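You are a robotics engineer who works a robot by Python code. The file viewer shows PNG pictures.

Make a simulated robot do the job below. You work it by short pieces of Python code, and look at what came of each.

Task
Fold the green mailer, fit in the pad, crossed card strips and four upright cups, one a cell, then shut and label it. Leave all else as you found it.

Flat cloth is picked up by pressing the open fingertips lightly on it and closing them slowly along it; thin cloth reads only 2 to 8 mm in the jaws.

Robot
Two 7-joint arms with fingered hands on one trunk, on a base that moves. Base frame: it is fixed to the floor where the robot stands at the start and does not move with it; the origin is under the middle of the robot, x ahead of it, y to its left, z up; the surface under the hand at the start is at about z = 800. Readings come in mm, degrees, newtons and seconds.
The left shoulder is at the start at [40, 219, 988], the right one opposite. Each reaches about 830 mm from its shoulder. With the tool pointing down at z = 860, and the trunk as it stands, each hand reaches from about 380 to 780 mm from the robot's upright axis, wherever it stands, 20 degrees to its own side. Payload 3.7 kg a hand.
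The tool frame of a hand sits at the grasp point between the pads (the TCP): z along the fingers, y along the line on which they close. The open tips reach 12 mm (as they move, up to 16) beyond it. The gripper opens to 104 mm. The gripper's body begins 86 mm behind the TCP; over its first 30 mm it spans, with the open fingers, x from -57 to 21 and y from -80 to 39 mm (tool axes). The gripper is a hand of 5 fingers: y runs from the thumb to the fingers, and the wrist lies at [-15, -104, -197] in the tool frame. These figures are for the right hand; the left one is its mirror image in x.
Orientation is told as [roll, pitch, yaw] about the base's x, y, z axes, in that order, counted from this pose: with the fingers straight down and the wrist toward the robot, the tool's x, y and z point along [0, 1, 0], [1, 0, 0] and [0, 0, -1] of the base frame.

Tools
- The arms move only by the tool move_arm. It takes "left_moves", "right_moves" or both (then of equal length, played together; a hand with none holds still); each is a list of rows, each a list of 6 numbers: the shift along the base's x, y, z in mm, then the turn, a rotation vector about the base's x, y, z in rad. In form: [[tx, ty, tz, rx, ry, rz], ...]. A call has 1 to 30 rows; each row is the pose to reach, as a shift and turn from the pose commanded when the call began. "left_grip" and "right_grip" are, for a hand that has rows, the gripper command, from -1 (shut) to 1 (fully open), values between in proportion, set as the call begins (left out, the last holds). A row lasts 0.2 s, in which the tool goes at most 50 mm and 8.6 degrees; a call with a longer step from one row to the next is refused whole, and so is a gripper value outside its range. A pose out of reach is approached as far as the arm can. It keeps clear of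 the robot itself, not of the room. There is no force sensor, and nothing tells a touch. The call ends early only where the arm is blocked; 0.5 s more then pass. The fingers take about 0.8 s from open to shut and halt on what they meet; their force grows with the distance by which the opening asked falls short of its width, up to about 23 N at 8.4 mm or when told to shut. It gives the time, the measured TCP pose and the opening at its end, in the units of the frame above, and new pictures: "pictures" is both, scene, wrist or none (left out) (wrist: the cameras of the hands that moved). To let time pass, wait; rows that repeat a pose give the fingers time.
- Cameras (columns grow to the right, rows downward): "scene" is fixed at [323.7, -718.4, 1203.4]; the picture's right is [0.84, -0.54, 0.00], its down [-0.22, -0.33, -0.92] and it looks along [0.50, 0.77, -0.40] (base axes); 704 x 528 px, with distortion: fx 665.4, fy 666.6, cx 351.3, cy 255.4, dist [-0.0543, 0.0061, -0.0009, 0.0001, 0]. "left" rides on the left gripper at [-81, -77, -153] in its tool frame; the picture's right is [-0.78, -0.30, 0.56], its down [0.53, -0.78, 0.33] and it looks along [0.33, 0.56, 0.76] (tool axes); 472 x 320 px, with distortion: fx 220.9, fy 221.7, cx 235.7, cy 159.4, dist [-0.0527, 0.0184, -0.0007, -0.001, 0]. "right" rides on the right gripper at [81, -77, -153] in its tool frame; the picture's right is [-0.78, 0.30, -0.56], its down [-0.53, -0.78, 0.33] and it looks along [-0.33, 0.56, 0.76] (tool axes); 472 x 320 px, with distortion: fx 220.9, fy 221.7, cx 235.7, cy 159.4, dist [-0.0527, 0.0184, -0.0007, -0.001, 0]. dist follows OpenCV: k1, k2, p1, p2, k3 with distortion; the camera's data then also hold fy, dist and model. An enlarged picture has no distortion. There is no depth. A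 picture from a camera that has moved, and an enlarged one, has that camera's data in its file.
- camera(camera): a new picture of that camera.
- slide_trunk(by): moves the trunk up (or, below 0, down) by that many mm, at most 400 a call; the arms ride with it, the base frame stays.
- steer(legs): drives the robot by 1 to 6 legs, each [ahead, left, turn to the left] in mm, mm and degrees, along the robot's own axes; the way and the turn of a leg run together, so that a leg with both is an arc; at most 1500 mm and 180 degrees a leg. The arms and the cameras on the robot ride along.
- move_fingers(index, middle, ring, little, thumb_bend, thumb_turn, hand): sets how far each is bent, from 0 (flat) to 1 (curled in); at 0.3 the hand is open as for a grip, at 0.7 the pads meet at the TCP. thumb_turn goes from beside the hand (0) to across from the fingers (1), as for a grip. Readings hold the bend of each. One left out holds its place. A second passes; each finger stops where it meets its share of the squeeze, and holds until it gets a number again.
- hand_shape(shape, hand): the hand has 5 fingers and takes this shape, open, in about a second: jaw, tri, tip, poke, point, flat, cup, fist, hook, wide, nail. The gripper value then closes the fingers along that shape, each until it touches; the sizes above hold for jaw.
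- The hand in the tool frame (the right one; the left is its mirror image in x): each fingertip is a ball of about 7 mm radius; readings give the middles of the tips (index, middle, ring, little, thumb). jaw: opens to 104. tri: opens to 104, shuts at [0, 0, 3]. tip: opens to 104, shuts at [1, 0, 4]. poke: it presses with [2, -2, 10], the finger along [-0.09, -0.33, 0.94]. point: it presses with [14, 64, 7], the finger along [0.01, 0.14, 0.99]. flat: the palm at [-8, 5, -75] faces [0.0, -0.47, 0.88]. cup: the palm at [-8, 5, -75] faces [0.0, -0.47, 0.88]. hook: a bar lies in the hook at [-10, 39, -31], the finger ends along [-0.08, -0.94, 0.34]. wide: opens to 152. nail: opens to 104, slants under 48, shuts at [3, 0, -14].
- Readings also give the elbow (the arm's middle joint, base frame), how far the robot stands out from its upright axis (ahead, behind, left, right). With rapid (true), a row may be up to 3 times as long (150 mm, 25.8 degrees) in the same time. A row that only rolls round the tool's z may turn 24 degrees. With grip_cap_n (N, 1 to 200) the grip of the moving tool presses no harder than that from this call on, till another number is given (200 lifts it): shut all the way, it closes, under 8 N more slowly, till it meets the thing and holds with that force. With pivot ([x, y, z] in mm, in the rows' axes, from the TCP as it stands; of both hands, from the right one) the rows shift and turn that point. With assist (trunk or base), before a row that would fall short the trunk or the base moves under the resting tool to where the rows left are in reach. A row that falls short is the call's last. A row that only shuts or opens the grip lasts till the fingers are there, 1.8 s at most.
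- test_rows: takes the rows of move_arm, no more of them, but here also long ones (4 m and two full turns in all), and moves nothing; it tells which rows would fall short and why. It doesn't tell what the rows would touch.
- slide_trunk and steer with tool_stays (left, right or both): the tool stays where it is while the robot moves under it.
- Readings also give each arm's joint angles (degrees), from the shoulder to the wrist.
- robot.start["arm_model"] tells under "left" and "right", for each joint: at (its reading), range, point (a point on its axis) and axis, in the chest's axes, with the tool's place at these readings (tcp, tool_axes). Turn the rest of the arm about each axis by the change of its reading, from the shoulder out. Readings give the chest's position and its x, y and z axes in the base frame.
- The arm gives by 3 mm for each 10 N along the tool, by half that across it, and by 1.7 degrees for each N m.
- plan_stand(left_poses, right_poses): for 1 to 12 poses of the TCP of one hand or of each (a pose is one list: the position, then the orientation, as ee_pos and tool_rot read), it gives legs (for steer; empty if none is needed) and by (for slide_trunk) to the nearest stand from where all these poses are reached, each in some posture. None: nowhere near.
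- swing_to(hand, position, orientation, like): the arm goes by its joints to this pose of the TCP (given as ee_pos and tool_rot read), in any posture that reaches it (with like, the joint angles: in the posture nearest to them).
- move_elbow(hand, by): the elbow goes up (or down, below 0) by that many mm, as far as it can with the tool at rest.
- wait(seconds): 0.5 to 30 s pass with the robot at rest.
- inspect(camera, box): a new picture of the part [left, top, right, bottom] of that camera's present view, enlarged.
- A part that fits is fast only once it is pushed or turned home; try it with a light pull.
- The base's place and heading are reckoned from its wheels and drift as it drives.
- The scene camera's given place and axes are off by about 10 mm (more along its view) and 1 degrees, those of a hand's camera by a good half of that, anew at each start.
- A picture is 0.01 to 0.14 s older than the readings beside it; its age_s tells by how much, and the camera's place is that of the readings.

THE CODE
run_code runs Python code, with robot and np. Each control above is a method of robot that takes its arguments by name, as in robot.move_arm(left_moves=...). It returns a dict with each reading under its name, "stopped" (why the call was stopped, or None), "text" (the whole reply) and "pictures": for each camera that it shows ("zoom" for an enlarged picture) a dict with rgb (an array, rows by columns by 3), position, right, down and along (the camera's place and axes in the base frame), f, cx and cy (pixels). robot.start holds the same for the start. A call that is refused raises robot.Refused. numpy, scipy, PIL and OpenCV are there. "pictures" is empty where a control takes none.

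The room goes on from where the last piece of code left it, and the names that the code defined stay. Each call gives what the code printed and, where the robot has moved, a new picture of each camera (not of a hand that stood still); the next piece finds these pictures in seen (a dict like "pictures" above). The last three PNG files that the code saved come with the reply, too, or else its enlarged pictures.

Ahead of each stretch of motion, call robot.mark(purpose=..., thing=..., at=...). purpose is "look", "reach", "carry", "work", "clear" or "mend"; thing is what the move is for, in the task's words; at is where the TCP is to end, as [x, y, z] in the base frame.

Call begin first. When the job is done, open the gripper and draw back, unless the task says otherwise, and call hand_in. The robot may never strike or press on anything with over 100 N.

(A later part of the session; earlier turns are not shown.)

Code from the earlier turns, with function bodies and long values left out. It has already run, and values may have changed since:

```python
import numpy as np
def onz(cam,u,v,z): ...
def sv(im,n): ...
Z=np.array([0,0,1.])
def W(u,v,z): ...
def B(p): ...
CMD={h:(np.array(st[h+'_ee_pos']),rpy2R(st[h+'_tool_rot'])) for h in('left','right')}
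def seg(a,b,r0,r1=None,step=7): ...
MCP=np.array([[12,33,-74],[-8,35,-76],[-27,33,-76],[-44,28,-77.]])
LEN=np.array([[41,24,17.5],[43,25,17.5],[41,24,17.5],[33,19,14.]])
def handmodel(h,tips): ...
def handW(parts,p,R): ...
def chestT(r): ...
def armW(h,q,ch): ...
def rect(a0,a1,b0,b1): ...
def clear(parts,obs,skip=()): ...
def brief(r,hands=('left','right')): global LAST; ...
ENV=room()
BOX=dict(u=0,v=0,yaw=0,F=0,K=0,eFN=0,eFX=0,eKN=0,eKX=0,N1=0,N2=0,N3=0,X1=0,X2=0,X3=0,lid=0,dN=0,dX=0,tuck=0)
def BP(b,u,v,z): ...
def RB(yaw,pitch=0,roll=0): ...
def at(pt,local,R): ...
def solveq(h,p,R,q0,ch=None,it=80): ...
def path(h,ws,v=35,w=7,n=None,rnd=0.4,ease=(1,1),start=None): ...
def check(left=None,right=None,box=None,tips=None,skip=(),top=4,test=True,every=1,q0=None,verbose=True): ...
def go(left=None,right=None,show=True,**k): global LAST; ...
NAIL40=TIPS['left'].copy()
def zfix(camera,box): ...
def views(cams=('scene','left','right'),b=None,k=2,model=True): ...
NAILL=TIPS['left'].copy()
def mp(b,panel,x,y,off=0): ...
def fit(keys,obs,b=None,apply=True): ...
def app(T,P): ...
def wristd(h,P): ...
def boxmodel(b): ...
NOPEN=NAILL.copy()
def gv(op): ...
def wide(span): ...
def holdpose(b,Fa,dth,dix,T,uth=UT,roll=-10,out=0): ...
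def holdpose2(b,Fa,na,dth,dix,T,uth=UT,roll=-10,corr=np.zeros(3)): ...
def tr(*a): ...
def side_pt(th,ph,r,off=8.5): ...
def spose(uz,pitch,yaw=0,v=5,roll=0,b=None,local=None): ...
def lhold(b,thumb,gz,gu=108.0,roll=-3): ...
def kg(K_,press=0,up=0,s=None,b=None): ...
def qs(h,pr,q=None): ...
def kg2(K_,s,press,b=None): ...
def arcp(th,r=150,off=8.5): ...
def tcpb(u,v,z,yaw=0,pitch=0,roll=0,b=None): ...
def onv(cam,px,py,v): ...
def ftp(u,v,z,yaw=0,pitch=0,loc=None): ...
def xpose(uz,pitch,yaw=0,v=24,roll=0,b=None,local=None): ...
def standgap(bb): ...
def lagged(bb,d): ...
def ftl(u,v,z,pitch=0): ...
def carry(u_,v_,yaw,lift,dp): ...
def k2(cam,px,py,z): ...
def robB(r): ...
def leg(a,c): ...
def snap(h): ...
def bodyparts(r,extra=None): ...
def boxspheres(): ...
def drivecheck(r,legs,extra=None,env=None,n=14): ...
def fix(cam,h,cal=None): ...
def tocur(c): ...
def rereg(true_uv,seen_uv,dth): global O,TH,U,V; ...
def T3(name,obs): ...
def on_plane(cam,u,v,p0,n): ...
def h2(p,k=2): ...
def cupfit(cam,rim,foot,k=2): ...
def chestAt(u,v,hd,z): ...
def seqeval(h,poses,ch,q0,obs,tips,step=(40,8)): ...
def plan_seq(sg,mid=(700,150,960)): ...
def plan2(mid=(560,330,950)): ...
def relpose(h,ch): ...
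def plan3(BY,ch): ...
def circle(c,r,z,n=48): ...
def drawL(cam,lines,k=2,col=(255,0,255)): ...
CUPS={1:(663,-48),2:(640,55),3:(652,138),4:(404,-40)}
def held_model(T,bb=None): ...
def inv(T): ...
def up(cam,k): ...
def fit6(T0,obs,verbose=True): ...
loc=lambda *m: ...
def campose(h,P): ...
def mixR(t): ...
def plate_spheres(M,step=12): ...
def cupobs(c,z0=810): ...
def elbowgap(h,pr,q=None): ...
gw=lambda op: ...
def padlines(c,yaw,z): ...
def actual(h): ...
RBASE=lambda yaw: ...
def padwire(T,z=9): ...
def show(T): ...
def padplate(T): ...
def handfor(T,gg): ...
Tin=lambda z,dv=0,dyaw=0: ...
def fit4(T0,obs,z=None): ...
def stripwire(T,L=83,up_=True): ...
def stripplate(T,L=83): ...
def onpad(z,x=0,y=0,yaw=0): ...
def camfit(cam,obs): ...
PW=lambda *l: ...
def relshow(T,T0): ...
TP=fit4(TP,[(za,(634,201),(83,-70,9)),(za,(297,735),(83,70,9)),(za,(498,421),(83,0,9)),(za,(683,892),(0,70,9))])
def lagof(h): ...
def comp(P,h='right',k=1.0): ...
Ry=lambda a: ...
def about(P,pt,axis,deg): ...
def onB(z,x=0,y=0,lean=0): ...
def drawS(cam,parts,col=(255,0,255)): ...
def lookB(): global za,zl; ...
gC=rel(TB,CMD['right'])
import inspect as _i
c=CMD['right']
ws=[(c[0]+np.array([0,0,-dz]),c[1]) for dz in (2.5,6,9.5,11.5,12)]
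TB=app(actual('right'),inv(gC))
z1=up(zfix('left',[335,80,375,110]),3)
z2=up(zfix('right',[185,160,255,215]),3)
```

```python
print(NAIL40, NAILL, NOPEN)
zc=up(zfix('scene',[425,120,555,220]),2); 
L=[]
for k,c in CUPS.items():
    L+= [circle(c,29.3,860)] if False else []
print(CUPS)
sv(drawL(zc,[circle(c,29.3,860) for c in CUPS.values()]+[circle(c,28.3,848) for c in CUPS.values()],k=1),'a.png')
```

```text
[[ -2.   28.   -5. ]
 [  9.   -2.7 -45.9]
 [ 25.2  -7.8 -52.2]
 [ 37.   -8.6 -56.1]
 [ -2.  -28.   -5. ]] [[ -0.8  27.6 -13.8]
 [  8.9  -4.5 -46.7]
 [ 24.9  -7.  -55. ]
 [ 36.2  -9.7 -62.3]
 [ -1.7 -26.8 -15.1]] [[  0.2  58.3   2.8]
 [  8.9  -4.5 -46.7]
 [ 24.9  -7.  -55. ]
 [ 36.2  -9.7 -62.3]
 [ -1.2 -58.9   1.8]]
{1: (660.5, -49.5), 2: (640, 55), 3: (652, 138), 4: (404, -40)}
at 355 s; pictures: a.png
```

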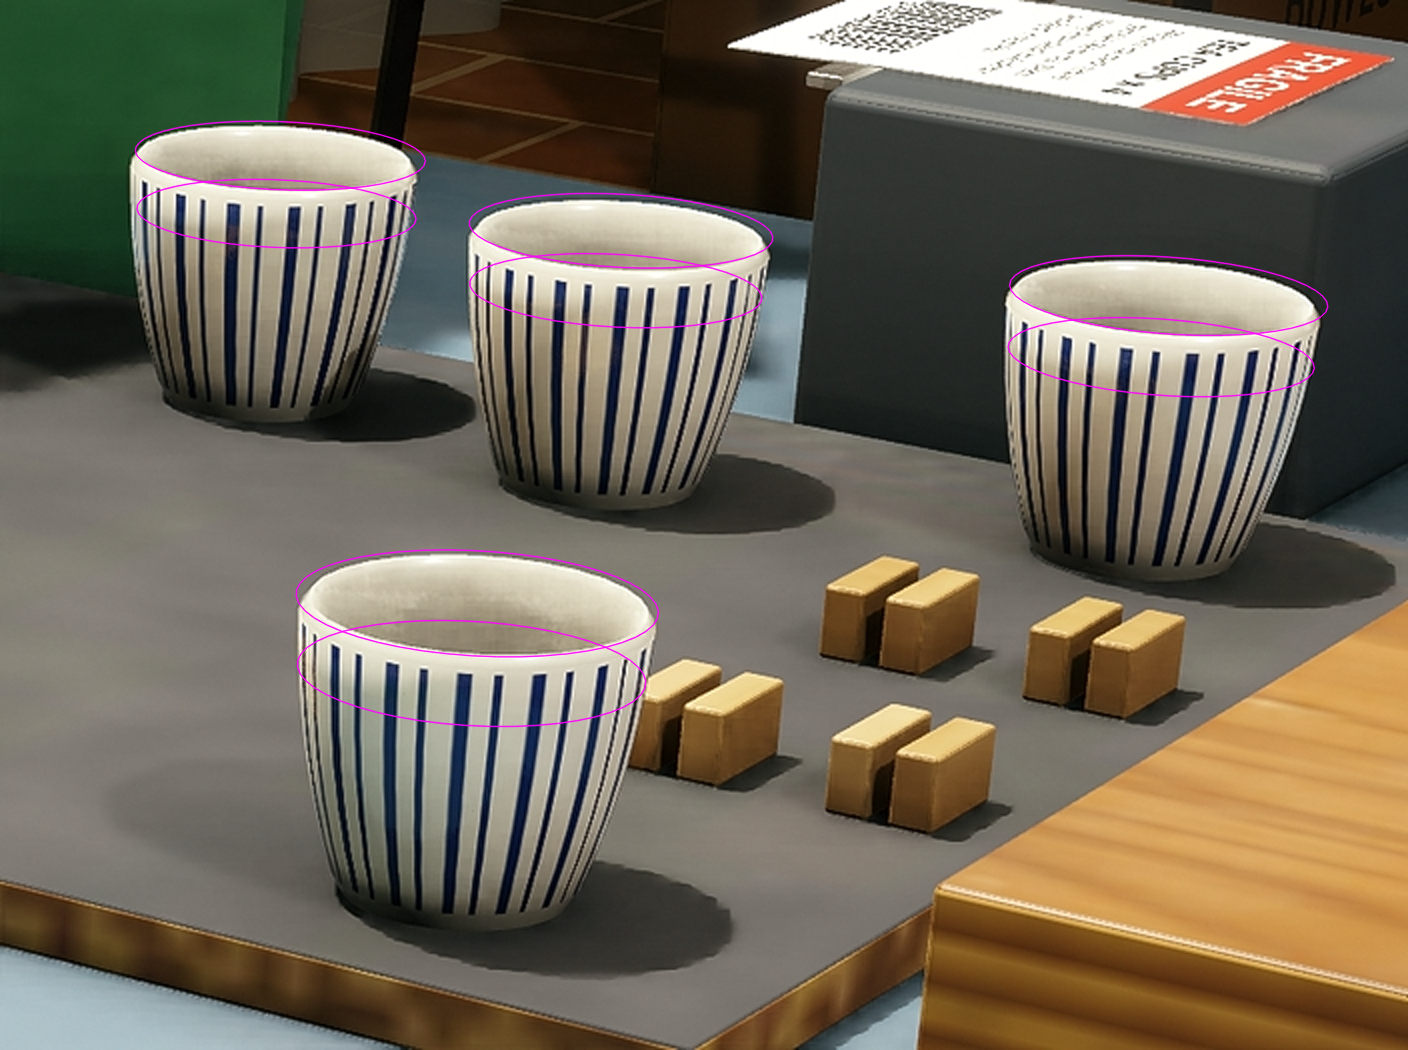

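```python
def tri_tips(y):   # provisional model of the tri shape at tip half-span y
    return np.array([[8,y,3.5],[-9,y,4],[-25.2,-7.8,-52.2],[-37,-8.6,-56.1],[0,-y-1,2.5]])
def hm2(tips):
    P=handmodel('right',tips)
    for i,n in ((2,'ring'),(3,'little')):
        m=MCP[i]; L=LEN[i]; t=np.array(tips[i],float)
        pip=m+np.array([0.3*(t[0]-m[0]),-0.12*L[0],0.99*L[0]]); dip=pip+np.array([0.2*(t[0]-m[0]),-0.99*L[1],-0.1*L[1]])
        P[n]=np.vstack([seg(m,pip,9.5,9),seg(pip,dip,9,8),seg(dip,t,8,7)])
    return P
def strips_obs(T=None):
    T=T or TP
    return {'sA':(T[0]+3*Z,T[1][:,0],Z,rect(-83,83,0,54),1.5),'sB':(T[0]+3*Z,T[1][:,1],Z,rect(-70,70,0,54),1.5)}
TP0=TP; TPn=(TP[0]+TP[1]@np.array([0,2.2,0]),TP[1])
ob={k:v for k,v in boxmodel(BOX).items() if k in('F','K','N3','X3','N2','X2','lid','dN','dX','tuck')}; ob.update(strips_obs(TPn))
CELL={'XF':(1,1),'NF':(-1,1),'XK':(1,-1),'NK':(-1,-1)}
def cupgrasp(c,R,depth=11): return at(c+np.array([0,0,50-depth]),[0,0,3],R)   # c: the foot's centre
hm_=hm2(tri_tips(41))
for k,(sx,sy) in CELL.items():
    res_=[]
    for cx,cy in ((42,36),(45,38)):
      c=TPn[0]+TPn[1]@np.array([sx*cx,sy*cy,10])
      for yaw in np.arange(-120,40,8):
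        for pitch in (0,-5,-10):
            for roll in (-10,-5,0,5,10):
                P=cupgrasp(c,RB(yaw,pitch,roll)); cl_=clear(handW(hm_,*P),ob)
                res_.append((cl_[0][0],yaw,pitch,roll,(cx,cy),cl_[0][1:],cl_[1],round(wristd('right',P))))
    res_.sort(key=lambda x:-x[0]); print(k)
    for x in res_[:4]: print('  ',x)
    for x in [x for x in res_ if x[2]==0][:2]+[x for x in res_ if x[2]==-5 and x[3]==0][:2]+[x for x in res_ if x[2]==0 and x[3]==0][:2]: print('  .',x)
```

```text
XF
   (-2.1, np.int64(8), -5, -10, (45, 38), ('middle', 'sA'), (-1.7, 'thumb', 'sB'), 312)
   (-2.3, np.int64(-104), -10, -10, (45, 38), ('middle_tip', 'sB'), (-1.0, 'middle', 'sB'), 409)
   (-2.4, np.int64(-104), -10, -5, (45, 38), ('middle_tip', 'sB'), (-1.8, 'middle', 'sB'), 393)
   (-2.6, np.int64(-104), -10, 0, (45, 38), ('middle', 'sB'), (-2.5, 'middle_tip', 'sB'), 377)
  . (-3.0, np.int64(8), 0, -10, (45, 38), ('middle', 'sA'), (-1.6, 'middle_tip', 'sA'), 317)
  . (-3.0, np.int64(16), 0, -10, (45, 38), ('thumb', 'sB'), (-1.3, 'thumb_tip', 'sB'), 326)
  . (-3.1, np.int64(8), -5, 0, (45, 38), ('middle', 'sA'), (-3.0, 'thumb', 'sB'), 337)
  . (-3.8, np.int64(-48), -5, 0, (42, 36), ('middle_tip', 'sA'), (-3.4, 'index_tip', 'sA'), 295)
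  . (-3.6, np.int64(16), 0, 0, (45, 38), ('thumb', 'sB'), (-1.3, 'thumb_tip', 'sB'), 354)
  . (-3.7, np.int64(-48), 0, 0, (42, 36), ('middle_tip', 'sA'), (-3.3, 'index_tip', 'sA'), 304)
NF
   (-1.3, np.int64(8), -10, 0, (45, 38), ('middle', 'sA'), (-1.3, 'middle_tip', 'sA'), 353)
   (-1.8, np.int64(8), -10, -5, (45, 38), ('index', 'sB'), (-1.3, 'middle_tip', 'sA'), 338)
   (-2.5, np.int64(8), -10, -10, (45, 38), ('index', 'sB'), (-1.2, 'index_tip', 'sB'), 324)
   (-2.6, np.int64(8), -10, 5, (45, 38), ('thumb', 'N3'), (-2.1, 'middle', 'sA'), 369)
  . (-3.5, np.int64(-104), 0, -5, (45, 38), ('index', 'sA'), (-3.3, 'middle', 'N3'), 349)
  . (-3.7, np.int64(-48), 0, -10, (42, 36), ('middle_tip', 'sA'), (-3.3, 'index_tip', 'sA'), 296)
  . (-3.4, np.int64(8), -5, 0, (45, 38), ('index', 'sB'), (-3.1, 'middle', 'sA'), 352)
  . (-3.8, np.int64(-48), -5, 0, (42, 36), ('middle_tip', 'sA'), (-3.4, 'index_tip', 'sA'), 283)
  . (-3.7, np.int64(-48), 0, 0, (42, 36), ('middle_tip', 'sA'), (-3.3, 'index_tip', 'sA'), 293)
  . (-4.6, np.int64(-104), 0, 0, (45, 38), ('middle', 'N3'), (-3.3, 'middle', 'N2'), 334)
XK
   (-0.5, np.int64(8), 0, -10, (45, 38), ('index', 'X3'), (0.4, 'thumb', 'sB'), 386)
   (-0.9, np.int64(-96), -10, -10, (45, 38), ('thumb', 'sA'), (0.1, 'middle_tip', 'sB'), 450)
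   (-1.3, np.int64(8), 0, -5, (45, 38), ('palm', 'lid'), (-0.4, 'little', 'lid'), 399)
   (-1.6, np.int64(-96), -5, -10, (45, 38), ('middle', 'sB'), (-0.4, 'thumb', 'sA'), 449)
  . (-0.5, np.int64(8), 0, -10, (45, 38), ('index', 'X3'), (0.4, 'thumb', 'sB'), 386)
  . (-1.3, np.int64(8), 0, -5, (45, 38), ('palm', 'lid'), (-0.4, 'little', 'lid'), 399)
  . (-2.4, np.int64(-96), -5, 0, (45, 38), ('middle', 'sB'), (-2.1, 'thumb', 'sA'), 417)
  . (-3.1, np.int64(-48), -5, 0, (42, 36), ('middle', 'K'), (-3.1, 'thumb_tip', 'sA'), 356)
  . (-4.4, np.int64(-88), 0, 0, (45, 38), ('thumb', 'sA'), (-2.5, 'thumb_tip', 'sA'), 405)
  . (-4.5, np.int64(0), 0, 0, (42, 36), ('palm', 'lid'), (-4.1, 'thumb', 'sA'), 398)
NK
   (-0.5, np.int64(-96), 0, -5, (45, 38), ('index', 'lid'), (0.5, 'thumb', 'sA'), 405)
   (-0.5, np.int64(-96), 0, 0, (45, 38), ('middle', 'N3'), (-0.0, 'thumb', 'sA'), 390)
   (-1.2, np.int64(8), -10, 0, (45, 38), ('thumb', 'sA'), (-1.1, 'index_tip', 'sB'), 418)
   (-1.6, np.int64(-96), 0, -5, (42, 36), ('thumb', 'sB'), (-1.5, 'thumb', 'sA'), 403)
  . (-0.5, np.int64(-96), 0, -5, (45, 38), ('index', 'lid'), (0.5, 'thumb', 'sA'), 405)
  . (-0.5, np.int64(-96), 0, 0, (45, 38), ('middle', 'N3'), (-0.0, 'thumb', 'sA'), 390)
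  . (-2.1, np.int64(-96), -5, 0, (45, 38), ('thumb', 'sA'), (-1.2, 'thumb', 'sB'), 387)
  . (-3.7, np.int64(-56), -5, 0, (42, 36), ('thumb_tip', 'sA'), (-3.6, 'index', 'K'), 346)
  . (-0.5, np.int64(-96), 0, 0, (45, 38), ('middle', 'N3'), (-0.0, 'thumb', 'sA'), 390)
  . (-2.0, np.int64(-96), 0, 0, (42, 36), ('thumb', 'sA'), (-1.2, 'thumb', 'sB'), 389)
at 355 s; pictures: none, as the robot has not moved
```

```python
def tip_tips(y): return np.array([[0,y,3.5],[-8.9,-4.5,-46.7],[-25.2,-7.8,-52.2],[-37,-8.6,-56.1],[1,-y-1,2.5]])
def hm3(tips):
    P=hm2(tips); i=1; m=MCP[i]; L=LEN[i]; t=np.array(tips[i],float)
    pip=m+np.array([0.3*(t[0]-m[0]),-0.12*L[0],0.99*L[0]]); dip=pip+np.array([0.2*(t[0]-m[0]),-0.99*L[1],-0.1*L[1]])
    P['middle']=np.vstack([seg(m,pip,9.5,9),seg(pip,dip,9,8),seg(dip,t,8,7)]); return P
for nm_,hm_ in (('tri',hm2(tri_tips(40))),('tip',hm3(tip_tips(40.5)))):
  print('=====',nm_)
  for k,(sx,sy) in CELL.items():
    res_=[]
    for cx,cy in ((47,40),(50,43)):
      c=TPn[0]+TPn[1]@np.array([sx*cx,sy*cy,10])
      for yaw in (-110,-104,-98,-92,-86,-80,-14,-8,-2,4,10,16):
        for pitch in (0,-5):
            for roll in (-10,-5,0,5):
                P=cupgrasp(c,RB(yaw,pitch,roll)); cl_=clear(handW(hm_,*P),ob)
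                res_.append((cl_[0][0],yaw,pitch,roll,(cx,cy),cl_[0][1:],cl_[1],round(wristd('right',P))))
    res_.sort(key=lambda x:-x[0]); print(k)
    for x in [x for x in res_ if x[1]<-50][:2]+[x for x in res_ if x[1]>-50][:2]+[x for x in res_ if x[2]==0 and x[3]==0][:2]: print('  ',x)
```

```text
===== tri
XF
   (1.6, -98, -5, 0, (50, 43), ('index', 'sA'), (2.0, 'middle', 'sB'), 359)
   (1.1, -98, -5, 5, (50, 43), ('middle', 'sB'), (2.1, 'index', 'sA'), 344)
   (1.1, 10, -5, 0, (50, 43), ('thumb', 'sB'), (1.4, 'index', 'X3'), 336)
   (0.8, 4, -5, -5, (50, 43), ('middle', 'sA'), (1.7, 'index', 'X3'), 314)
   (-0.5, -98, 0, 0, (50, 43), ('index', 'sA'), (-0.2, 'middle', 'sB'), 356)
   (-1.1, 10, 0, 0, (50, 43), ('index', 'X3'), (0.3, 'index', 'X2'), 340)
NF
   (-1.4, -92, -5, -5, (50, 43), ('index', 'sA'), (-0.6, 'middle', 'N3'), 323)
   (-1.5, -98, -5, 0, (47, 40), ('middle', 'N3'), (-1.4, 'index', 'sA'), 322)
   (0.8, 4, -5, -10, (50, 43), ('thumb', 'N3'), (1.3, 'middle', 'sA'), 313)
   (-0.4, 4, -5, -5, (50, 43), ('thumb', 'N3'), (0.8, 'middle', 'sA'), 327)
   (-1.8, 4, 0, 0, (50, 43), ('middle', 'sA'), (-0.2, 'thumb', 'N3'), 343)
   (-3.3, 10, 0, 0, (50, 43), ('thumb', 'N3'), (-1.5, 'thumb', 'N2'), 353)
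XK
   (2.0, -98, -5, 0, (50, 43), ('index', 'K'), (2.0, 'middle', 'sB'), 427)
   (1.1, -98, -5, 5, (50, 43), ('middle', 'sB'), (3.1, 'index', 'K'), 412)
   (-0.4, 10, -5, -10, (47, 40), ('thumb', 'sB'), (0.5, 'index', 'X3'), 385)
   (-0.9, 4, 0, -10, (47, 40), ('index', 'X3'), (0.4, 'index', 'X2'), 384)
   (-0.4, -98, 0, 0, (50, 43), ('index', 'lid'), (-0.2, 'middle', 'sB'), 427)
   (-0.7, -92, 0, 0, (47, 40), ('middle', 'sB'), (-0.5, 'index', 'lid'), 413)
NK
   (-0.6, -98, -5, 0, (47, 40), ('middle', 'N3'), (-0.1, 'thumb', 'sB'), 391)
   (-0.9, -98, -5, -5, (47, 40), ('thumb', 'sB'), (0.7, 'middle', 'N3'), 406)
   (0.7, 4, -5, -10, (50, 43), ('little', 'lid'), (0.7, 'thumb', 'sA'), 388)
   (-1.2, 4, -5, -5, (47, 40), ('thumb', 'sA'), (-0.3, 'little', 'lid'), 398)
   (-1.6, -92, 0, 0, (47, 40), ('index', 'lid'), (-1.0, 'index', 'K'), 386)
   (-2.8, -98, 0, 0, (47, 40), ('middle', 'N3'), (-1.5, 'middle', 'N2'), 394)
===== tip
XF
   (5.6, -98, 0, 5, (50, 43), ('index', 'sA'), (6.3, 'thumb', 'X3'), 342)
   (5.0, -98, -5, 5, (50, 43), ('thumb', 'X3'), (6.5, 'thumb', 'X2'), 344)
   (6.1, 4, 0, 5, (50, 43), ('thumb', 'sB'), (6.4, 'index', 'X3'), 344)
   (5.6, 4, -5, -5, (50, 43), ('index', 'X3'), (5.9, 'thumb', 'F'), 314)
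   (4.9, -98, 0, 0, (50, 43), ('index', 'sA'), (5.2, 'thumb', 'X3'), 356)
   (4.7, 4, 0, 0, (50, 43), ('index', 'X3'), (5.8, 'index', 'X2'), 331)
NF
   (3.9, -92, -5, 0, (50, 43), ('index', 'sA'), (6.1, 'index_tip', 'sA'), 309)
   (3.8, -98, 0, -5, (50, 43), ('thumb', 'sB'), (4.0, 'index', 'N3'), 334)
   (4.0, -2, 0, -10, (50, 43), ('thumb', 'F'), (4.6, 'index', 'sA'), 307)
   (4.0, -2, 0, -5, (50, 43), ('index', 'sA'), (4.7, 'thumb', 'N3'), 320)
   (3.4, -2, 0, 0, (50, 43), ('index', 'sA'), (3.5, 'thumb', 'N3'), 334)
   (2.9, -98, 0, 0, (50, 43), ('ring', 'N3'), (3.0, 'ring', 'N2'), 320)
XK
   (5.3, -98, 0, 5, (50, 43), ('thumb', 'X3'), (5.9, 'thumb', 'sA'), 411)
   (4.0, -98, -5, 5, (50, 43), ('thumb', 'X3'), (4.4, 'thumb', 'sA'), 412)
   (1.1, 10, -5, -10, (50, 43), ('index', 'X3'), (1.4, 'little', 'lid'), 388)
   (0.9, 10, 0, -10, (47, 40), ('index', 'X3'), (1.6, 'thumb', 'sB'), 390)
   (3.5, -98, 0, 0, (47, 40), ('thumb', 'sA'), (4.2, 'index', 'sB'), 423)
   (3.4, -98, 0, 0, (50, 43), ('index', 'lid'), (4.2, 'thumb', 'X3'), 427)
NK
   (2.7, -98, -5, 5, (50, 43), ('thumb', 'sB'), (3.6, 'thumb', 'sA'), 380)
   (2.2, -98, 0, 0, (50, 43), ('index', 'lid'), (3.5, 'index', 'K'), 397)
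   (0.6, 10, -5, -10, (47, 40), ('thumb', 'sA'), (1.4, 'thumb', 'N3'), 394)
   (-0.2, 4, -5, -10, (50, 43), ('thumb', 'sA'), (0.7, 'little', 'lid'), 388)
   (2.2, -98, 0, 0, (50, 43), ('index', 'lid'), (3.5, 'index', 'K'), 397)
   (1.5, -98, 0, 0, (47, 40), ('thumb', 'sB'), (3.5, 'thumb', 'sA'), 394)
at 355 s; pictures: none, as the robot has not moved
```

```python
_handmodel0=globals().get('_handmodel0',handmodel)
def handmodel(h,tips):
    P=_handmodel0(h,tips); mm=1 if h=='right' else -1
    for i,n in enumerate(('index','middle','ring','little')):
        t=np.array(tips[i],float)*[mm,1,1]
        if t[2]<-40 and t[1]<10:
            m=MCP[i]; L=LEN[i]
            pip=m+np.array([0.3*(t[0]-m[0]),-0.12*L[0],0.99*L[0]]); dip=pip+np.array([0.2*(t[0]-m[0]),-0.99*L[1],-0.1*L[1]])
            P[n]=np.vstack([seg(m,pip,9.5,9),seg(pip,dip,9,8),seg(dip,t,8,7)]); P[n][:,0]*=mm
    return P
ENV.pop('stripA',None); ENV.update(strips_obs(TPn))
CUPS[2]=(638,55)
hmT=handmodel('right',tip_tips(44))
obs_=dict(ENV); obs_.update(boxmodel(BOX))
for k,c in CUPS.items():
    print('cup',k)
    for yaw in (-96,-80,-66,-50,-35):
        P=cupgrasp(W(*c,810),RB(yaw,-2))
        q,ep,er=solveq('right',*P,np.array([60,15,-30,50,30,-70,0.]))
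        parts={**handW(hmT,*P),**armW('right',q,chestT(LAST))}
        print('  ',yaw,round(wristd('right',P)),q.round(),round(ep),round(er),clear(parts,obs_,skip=('cup%d'%k,'tray'))[:2])
for k,(sx,sy) in CELL.items():
    P=cupgrasp(TPn[0]+TPn[1]@np.array([sx*50,sy*42,10]),RB(-96,-2))
    q,ep,er=solveq('right',*P,np.array([40,15,-30,90,30,-70,0.])); print(k,q.round(),ep.round(),B(P[0]).round(1))
```

```text
cup 1
   -96 575 [ 50.  33. -17.  47.   8. -66.  45.] 0 0 [(23.8, 'thumb', 'cup2'), (29.7, 'thumb_tip', 'cup2')]
   -80 571 [ 47.  37. -16.  50.  20. -60.  26.] 0 0 [(19.0, 'thumb', 'cup2'), (25.7, 'thumb_tip', 'cup2')]
   -66 575 [ 47.  39. -15.  47.  33. -56.   6.] 0 0 [(20.5, 'thumb', 'cup2'), (27.2, 'thumb_tip', 'cup2')]
   -50 589 [ 51.  39. -14.  39.  48. -55. -21.] 0 0 [(28.3, 'thumb', 'cup2'), (30.3, 'index', 'lbox')]
   -35 609 [ 63.  37. -14.  17.  59. -57. -52.] 0 0 [(18.4, 'index', 'lbox'), (25.1, 'index_tip', 'lbox')]
cup 2
   -96 474 [ 26.  39. -11.  86.   9. -84.  54.] 0 0 [(-7.7, 'cam', 'dN'), (-1.4, 'thumb', 'cup3')]
   -80 469 [ 23.  43.  -9.  87.  20. -74.  40.] 0 0 [(-4.5, 'cam', 'dN'), (3.1, 'thumb', 'cup3')]
   -66 473 [ 21.  46.  -7.  86.  31. -67.  25.] 0 0 [(12.2, 'thumb', 'cup3'), (17.0, 'thumb_tip', 'cup3')]
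   -50 486 [ 21.  49.  -6.  82.  46. -62.   4.] 0 0 [(25.1, 'thumb', 'cup3'), (28.0, 'thumb_tip', 'cup3')]
   -35 506 [ 23.  50.  -6.  76.  60. -62. -19.] 0 0 [(36.9, 'index', 'lbox'), (37.8, 'thumb', 'cup3')]
cup 3
   -96 408 [ 18.  37. -12. 104.   6. -94.  62.] 0 0 [(0.7, 'index', 'cup2'), (5.3, 'index_tip', 'cup2')]
   -80 400 [ 13.  43. -10. 106.  16. -83.  51.] 0 0 [(6.2, 'index', 'cup2'), (9.2, 'index_tip', 'cup2')]
   -66 402 [ 10.  47.  -7. 105.  26. -74.  38.] 0 0 [(15.6, 'index', 'cup2'), (16.8, 'index_tip', 'cup2')]
   -50 413 [  8.  50.  -5. 103.  40. -66.  19.] 0 0 [(25.2, 'ring', 'cup2'), (27.5, 'index', 'cup2')]
   -35 431 [  9.  52.  -3.  98.  54. -62.  -2.] 0 0 [(27.3, 'ring', 'cup2'), (29.4, 'little', 'cup2')]
cup 4
   -96 539 [ 13.  57.   9.  64.  33. -60.  29.] 0 0 [(41.7, 'thumb_tip', 'table'), (44.3, 'index_tip', 'table')]
   -80 548 [ 12.  60.  10.  60.  49. -54.   6.] 0 0 [(41.7, 'thumb_tip', 'table'), (44.3, 'index_tip', 'table')]
   -66 564 [ 15.  61.   9.  53.  64. -54. -19.] 0 0 [(41.7, 'thumb_tip', 'table'), (44.3, 'index_tip', 'table')]
   -50 589 [ 27.  60.   6.  39.  75. -60. -48.] 0 0 [(41.7, 'thumb_tip', 'table'), (44.3, 'index_tip', 'table')]
   -35 615 [ 61.  58.  -7.   4.  72. -68. -83.] 9 1 [(41.7, 'thumb_tip', 'table'), (44.3, 'index_tip', 'table')]
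XF [   8.   -7.  -30.  117.  -44. -113.   58.] 0.0 [785.9 397.7 853.3]
NF [   7.   10.  -21.  125.  -27. -113.   58.] 0.0 [713.2 329.1 853.3]
XK [  23.   -4.  -28.  100.  -33. -110.   64.] 0.0 [843.6 336.7 853.3]
NK [  20.    8.  -19.  108.  -23. -108.   59.] 0.0 [770.9 268.  853.3]
at 355 s; pictures: none, as the robot has not moved
```

```python
c=CMD['right']; fy_=TP[1][:,1]
Pdn=(c[0]+np.array([0,0,-1.5])-0.8*fy_,c[1])
G3=cupgrasp(W(*CUPS[3],810),RB(-50,-2))
H3=(G3[0]+np.array([0,0,45]),G3[1])
ws=[(Pdn[0]+np.array([0,0,25]),c[1]),(Pdn[0]+np.array([0,0,62])+12*fy_,RB(50,3)),(W(725,315,925),RB(10,0)),(W(660,230,920),RB(-35,-2)),H3]
pr=path('right',ws,v=36,w=7.5,start=Pdn)
T20=wide(34)
check(right=pr,box=BOX,tips={'right':np.array([[6,17,4],[-11,17,4],[-27,18,0],[-42,20,-12],[0,-18,3]])},top=8); print(elbowgap('right',pr)); qs('right',pr[::3])
```

```text
17 rows; closest: [(2.3, 'r:index', 'sA', 0), (3.3, 'r:index_tip', 'sA', 0), (5.3, 'r:index_tip', 'sB', 0), (8.0, 'r:middle_tip', 'sB', 0), (8.8, 'r:index', 'sB', 0), (10.8, 'r:thumb_tip', 'sB', 0), (11.8, 'r:middle', 'sB', 0), (12.1, 'r:wrist', 'tuck', 0)]
  arm: [(12.1, 'r:wrist', 'tuck', 0), (12.2, 'r:fore', 'tuck', 0), (14.3, 'r:wrist', 'lid', 0)]
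   right q [19, 69, -24, 106, 49, -59, 34] elbow [ 303.  338. 1084.]
   ['every row is in reach']
[(227, 1027), (218, 1036), (195, 1039), (173, 1042), (152, 1046), (132, 1053), (114, 1061), (99, 1071), (88, 1081), (80, 1093), (76, 1104), (74, 1114), (74, 1119), (73, 1117), (74, 1101), (77, 1089), (80, 1083)]
[46, 40, -46, 90, 85, -85, -63] [ -4.5 -23.1  64. ] 461.0 0
[41, 50, -38, 104, 87, -80, -43] [-22.3   0.  114.8] 408.0 0
[32, 60, -33, 115, 81, -68, -21] [-52.5  14.4 123.5] 361.0 0
[22, 70, -27, 121, 71, -58, 2] [-97.3  12.9 124.6] 336.0 0
[14, 77, -23, 122, 58, -54, 27] [-151.5   -0.4  120.5] 333.0 0
[18, 70, -24, 109, 50, -58, 34] [-219.2  -52.   101.6] 389.0 0
at 355 s; pictures: scene
```

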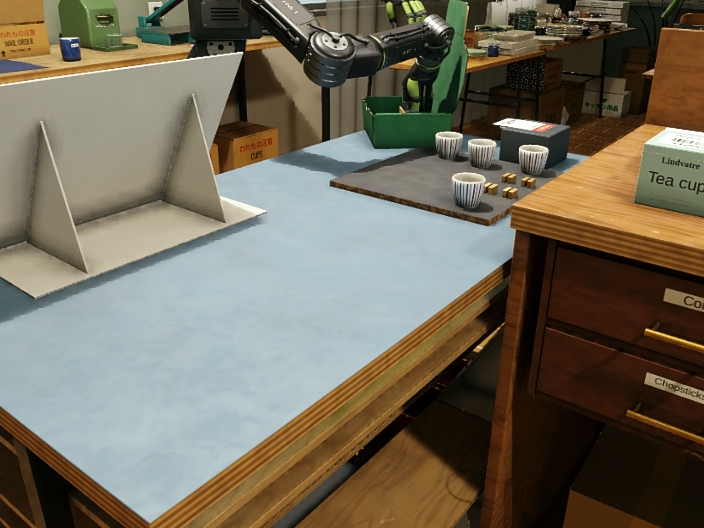

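```python
robot.mark(purpose='work',thing='card strip',at=Pdn[0].tolist())
r=go(right=[Pdn])
robot.mark(purpose='clear',thing='card strip',at=pr[3][0].tolist())
r=go(right=[Pdn],right_grip=gw(20))
print(r['right_opening'],r['right_fingertips'])
if r['right_opening']>12:
    r=go(right=pr[:4]) if False else None
    robot.mark(purpose='reach',thing='cup',at=H3[0].tolist())
    r=go(right=pr)
    zl=up(zfix('left',[300,50,440,160]),3); sv(zl['rgb'],'a.png')
```

```text
t 355.1 stopped: None robot [996.8, 897.5, -27.1] chest [1001.9, 895.9, 1192.8]
  right B [792.  318.6 848.4] rpyB [-0.9  5.1 52.5] open 0.1 q [44, 40, -46, 89, 84, -84, -64] elbowB [ 466.  318. 1024.]
   right lag [0.8 1.7 3.6] deg 0.3 tipsB [[791.2, 327.9, 847.1], [802.0, 316.9, 849.4], [824.1, 317.1, 847.1], [837.8, 309.8, 859.0], [784.8, 315.1, 846.9]]
t 355.8 stopped: None robot [996.8, 897.5, -27.1] chest [1002.0, 895.9, 1192.8]
  right B [790.9 318.7 848. ] rpyB [-0.8  5.1 52.5] open 15.8 q [44, 40, -46, 89, 84, -83, -64] elbowB [ 466.  319. 1021.]
   right lag [-0.3  1.9  3.2] deg 0.4 tipsB [[791.8, 329.9, 846.4], [802.8, 321.5, 848.8], [824.5, 320.1, 847.8], [838.9, 312.3, 858.4], [783.4, 313.4, 845.9]]
15.8 [[6.1, 9.5, 0.7], [-7.8, 9.4, -1.5], [-25.9, 21.5, -1.4], [-42.2, 23.1, -11.9], [2.7, -8.6, 2.8]]
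t 360.4 stopped: None robot [996.8, 897.5, -27.1] chest [1000.6, 895.1, 1191.5]
  right B [653.3 137.6 899.3] rpyB [ -0.  -2. -50.] open 21.3 q [21, 70, -26, 106, 50, -59, 35] elbowB [ 300.  335. 1091.]
   right lag [ 1.4 -0.4  2.3] deg 0.0 tipsB [[668.4, 128.8, 896.5], [656.0, 117.7, 896.2], [644.0, 106.7, 900.4], [633.5, 95.6, 912.2], [642.8, 152.0, 895.3]]
at 360 s; pictures: scene, right, a.png
```

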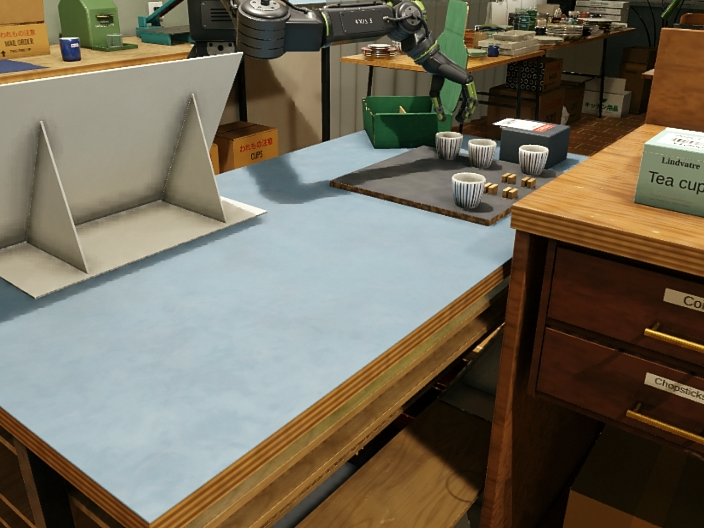

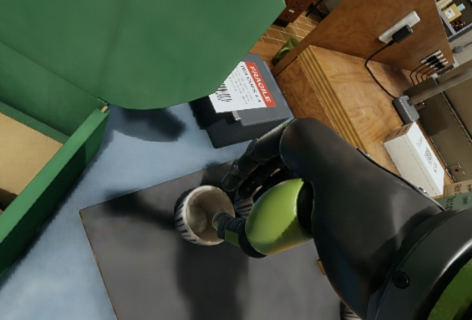

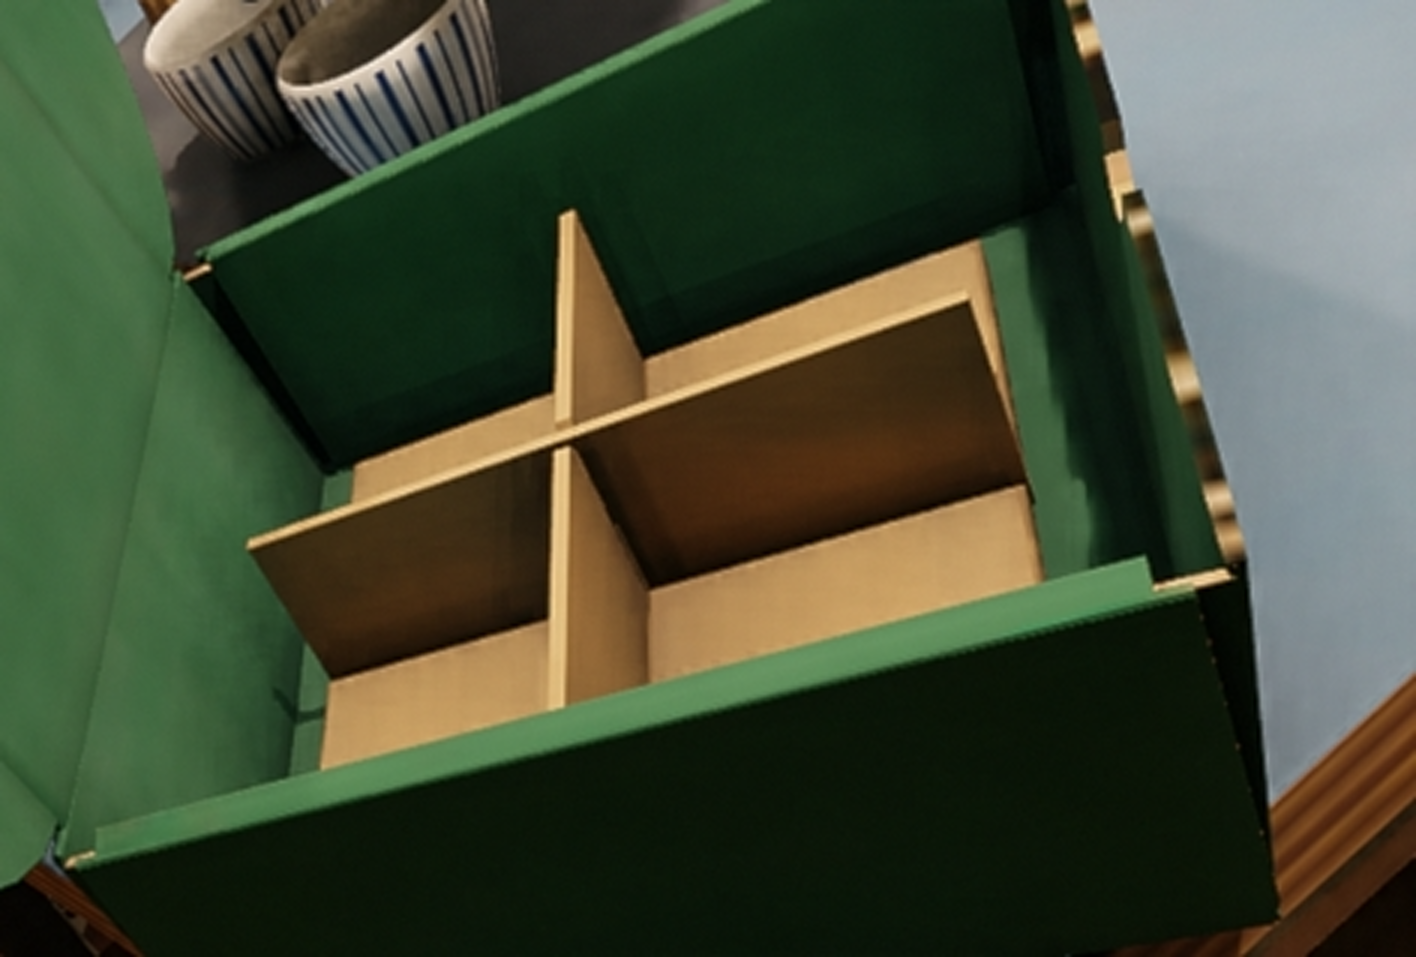

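```python
robot.mark(purpose='reach',thing='cup',at=G3[0].tolist())
r=robot.hand_shape(shape='tip',hand='right'); brief(r,['right']); print(r['right_fingertips'],r['right_bend'])
zr=up(zfix('right',[150,165,270,265]),3)
sv(drawL(zr,[circle(CUPS[3],29.3,858.5),circle(CUPS[3],19,810)],k=1),'a.png')
```

```text
t 361.3 stopped: None robot [996.8, 897.5, -27.1] chest [1000.6, 895.1, 1191.5]
  right B [653.4 137.8 899.4] rpyB [  0.   -2.  -49.9] open 99.1 q [21, 70, -26, 107, 50, -59, 35] elbowB [ 300.  335. 1091.]
[[0.1, 57.9, 1.9], [-9.4, -5.2, -43.1], [-25.7, -6.7, -51.6], [-36.6, -7.7, -56.9], [-0.5, -59.4, 1.7]] [0.3, 0.91, 0.93, 0.93, 0.3, 0.98]
at 361 s; pictures: scene, right, a.png
```

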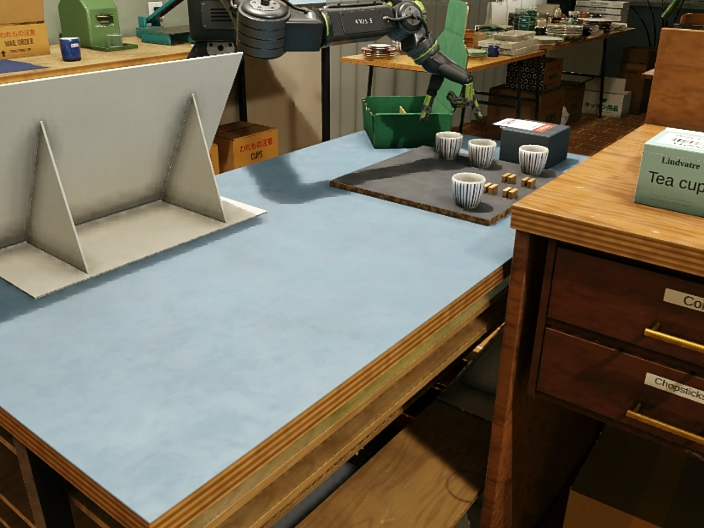

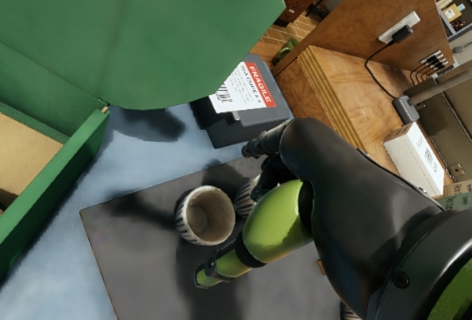

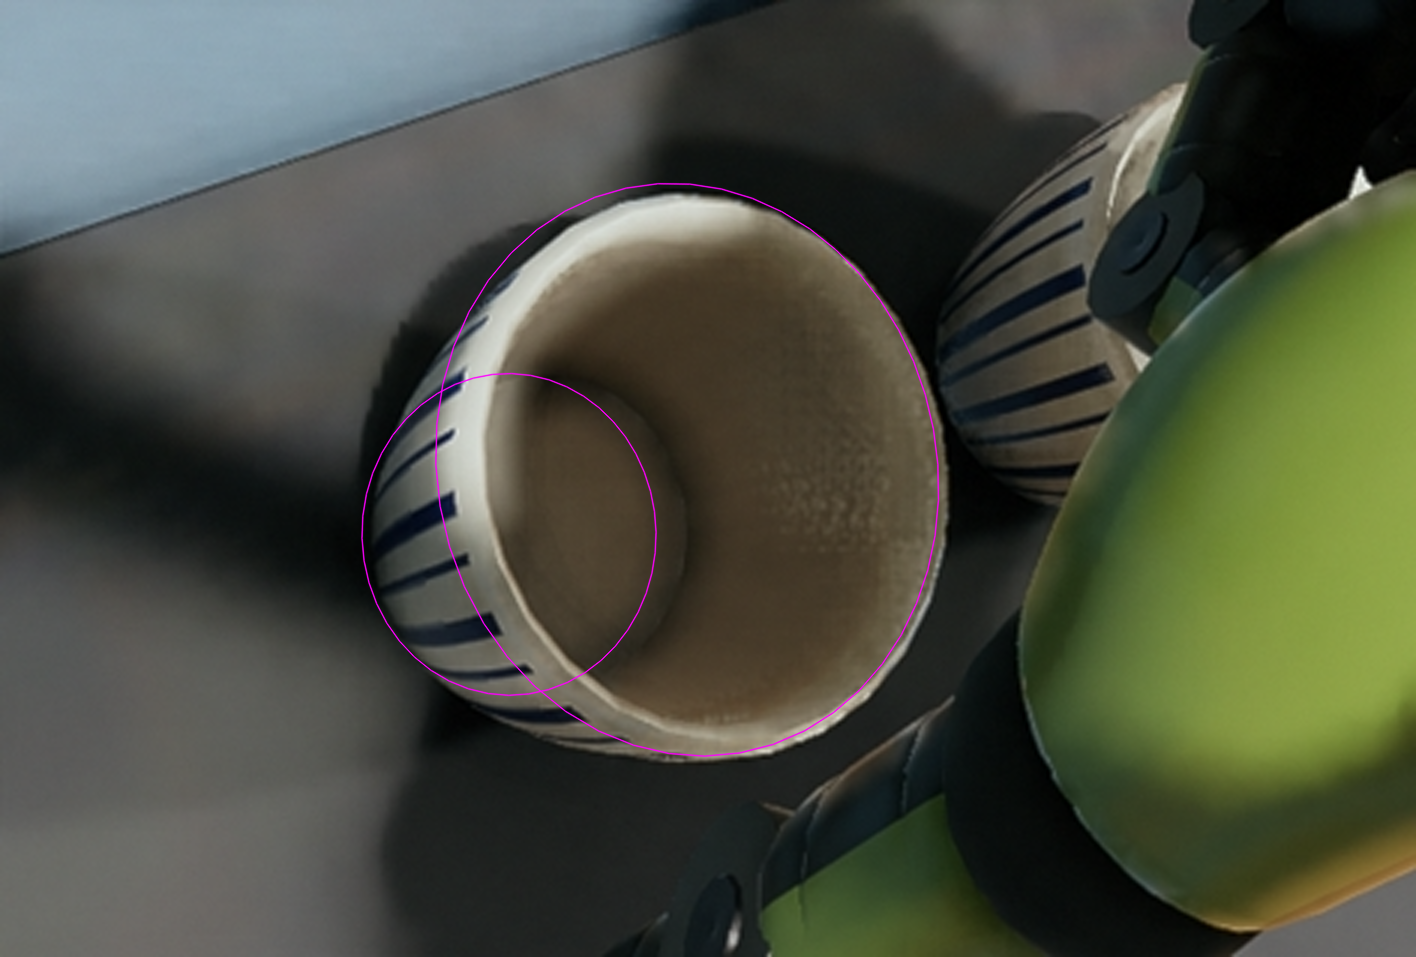

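```python
from scipy.optimize import least_squares as _ls
def rimfit(cam,pts,z=858.5,r=None):
    Pp=np.array([B(onz(cam,p,z))[:2] for p in pts]); 
    f=(lambda x: np.linalg.norm(Pp-x[:2],axis=1)-(r or x[2]))
    s=_ls(f,np.r_[Pp.mean(0),29] if r is None else Pp.mean(0)); return s.x.round(2),s.fun.round(2)
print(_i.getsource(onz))
print(rimfit(zr,[(690,193),(780,213),(850,258),(925,370),(947,490),(925,605),(870,695),(790,745),(700,762),(520,270),(600,208),(462,470)]))
# pad and box from the left camera's last picture
zl=up(zfix('left',[300,50,440,160]),3)
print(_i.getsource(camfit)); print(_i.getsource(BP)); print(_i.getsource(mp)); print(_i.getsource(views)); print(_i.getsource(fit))
```

```text
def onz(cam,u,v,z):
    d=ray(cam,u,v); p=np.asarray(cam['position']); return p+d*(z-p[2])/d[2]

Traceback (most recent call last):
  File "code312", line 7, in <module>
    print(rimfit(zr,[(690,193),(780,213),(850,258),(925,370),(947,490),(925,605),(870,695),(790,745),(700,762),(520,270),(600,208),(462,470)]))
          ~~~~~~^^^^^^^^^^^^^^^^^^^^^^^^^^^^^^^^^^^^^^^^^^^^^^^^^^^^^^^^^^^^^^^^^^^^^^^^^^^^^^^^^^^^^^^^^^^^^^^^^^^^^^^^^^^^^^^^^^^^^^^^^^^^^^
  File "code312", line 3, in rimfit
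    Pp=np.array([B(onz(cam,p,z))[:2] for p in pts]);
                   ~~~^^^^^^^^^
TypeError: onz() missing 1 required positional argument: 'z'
at 361 s; pictures: none, as the robot has not moved
```

```python
def rimfit(cam,pts,z=858.5,r=None):
    Pp=np.array([B(onz(cam,*p,z))[:2] for p in pts]); 
    f=(lambda x: np.linalg.norm(Pp-x[:2],axis=1)-(r or x[2]))
    s=_ls(f,np.r_[Pp.mean(0),29] if r is None else Pp.mean(0)); return s.x.round(2),s.fun.round(2)
print(rimfit(zr,[(690,193),(780,213),(850,258),(925,370),(947,490),(925,605),(870,695),(790,745),(700,762),(520,270),(600,208),(462,470)]))
zl=up(zfix('left',[300,50,440,160]),3)
```

```text
(array([650.76, 136.61,  28.95]), array([-0.06,  0.  ,  0.19,  0.01, -0.25, -0.33,  0.1 ,  0.04,  0.52,
        0.11,  0.28, -0.61]))
at 361 s; pictures: 1049_zoom.png
```

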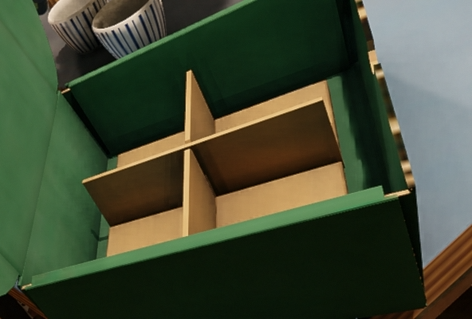

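```python
CUPS[3]=(650.8,136.6)
def pick(k,R,depth=11.5):
    G=cupgrasp(W(*CUPS[k],810),R,depth); Gc=comp(G)
    robot.mark(purpose='reach',thing='cup',at=G[0].tolist())
    pr=path('right',[(Gc[0]+np.array([0,0,18]),Gc[1]),Gc],v=16,w=5)
    r=go(right=pr,right_grip=gv(76))
    e=actual('right')[0]-G[0]; print('off',e.round(1),len(pr))
    if np.linalg.norm(e)>4: return r
    r=go(right=[Gc],right_grip=-1,grip_cap_n=10); print(r['right_fingertips'],r['right_bend'])
    return r
r=pick(3,RB(-50,-2))
zr=up(zfix('right',[150,140,290,265]),3)
sv(drawL(zr,[circle(CUPS[3],29,858.5)],k=1),'a.png'); sv(up(zfix('scene',[410,85,510,175]),2)['rgb'],'b.png')
```

```text
t 362.8 stopped: None robot [996.8, 897.5, -27.1] chest [1000.6, 895.1, 1191.5]
  right B [650.5 137.9 850.9] rpyB [  0.1  -2.  -49.9] open 72.7 q [17, 67, -28, 103, 45, -53, 36] elbowB [ 307.  344. 1071.]
   right lag [1.3 1.  1.8] deg 0.2 tipsB [[680.6, 103.9, 848.2], [640.3, 135.5, 897.4], [624.8, 129.0, 905.7], [615.8, 121.9, 912.2], [621.5, 172.5, 846.3]]
off [-0.6  1.1 -0.6] 5
t 364.3 stopped: None robot [996.8, 897.5, -27.1] chest [1000.6, 895.0, 1191.4]
  right B [650.9 138.  851. ] rpyB [  0.1  -2.  -49.9] open 50.2 q [17, 67, -28, 103, 45, -53, 36] elbowB [ 307.  344. 1071.]
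   right lag [1.7 1.  1.9] deg 0.2 tipsB [[671.1, 114.6, 848.6], [640.2, 136.6, 903.7], [626.0, 129.0, 911.1], [616.2, 122.9, 916.6], [628.6, 164.2, 846.8]]
[[0.4, 30.8, 3.5], [-9.0, -4.0, -52.9], [-24.7, -7.0, -60.4], [-36.1, -8.5, -66.0], [-0.2, -34.5, 3.0]] [0.52, 0.96, 0.98, 0.99, 0.5, 1.0]
at 364 s; pictures: scene, right, a.png, b.png
```

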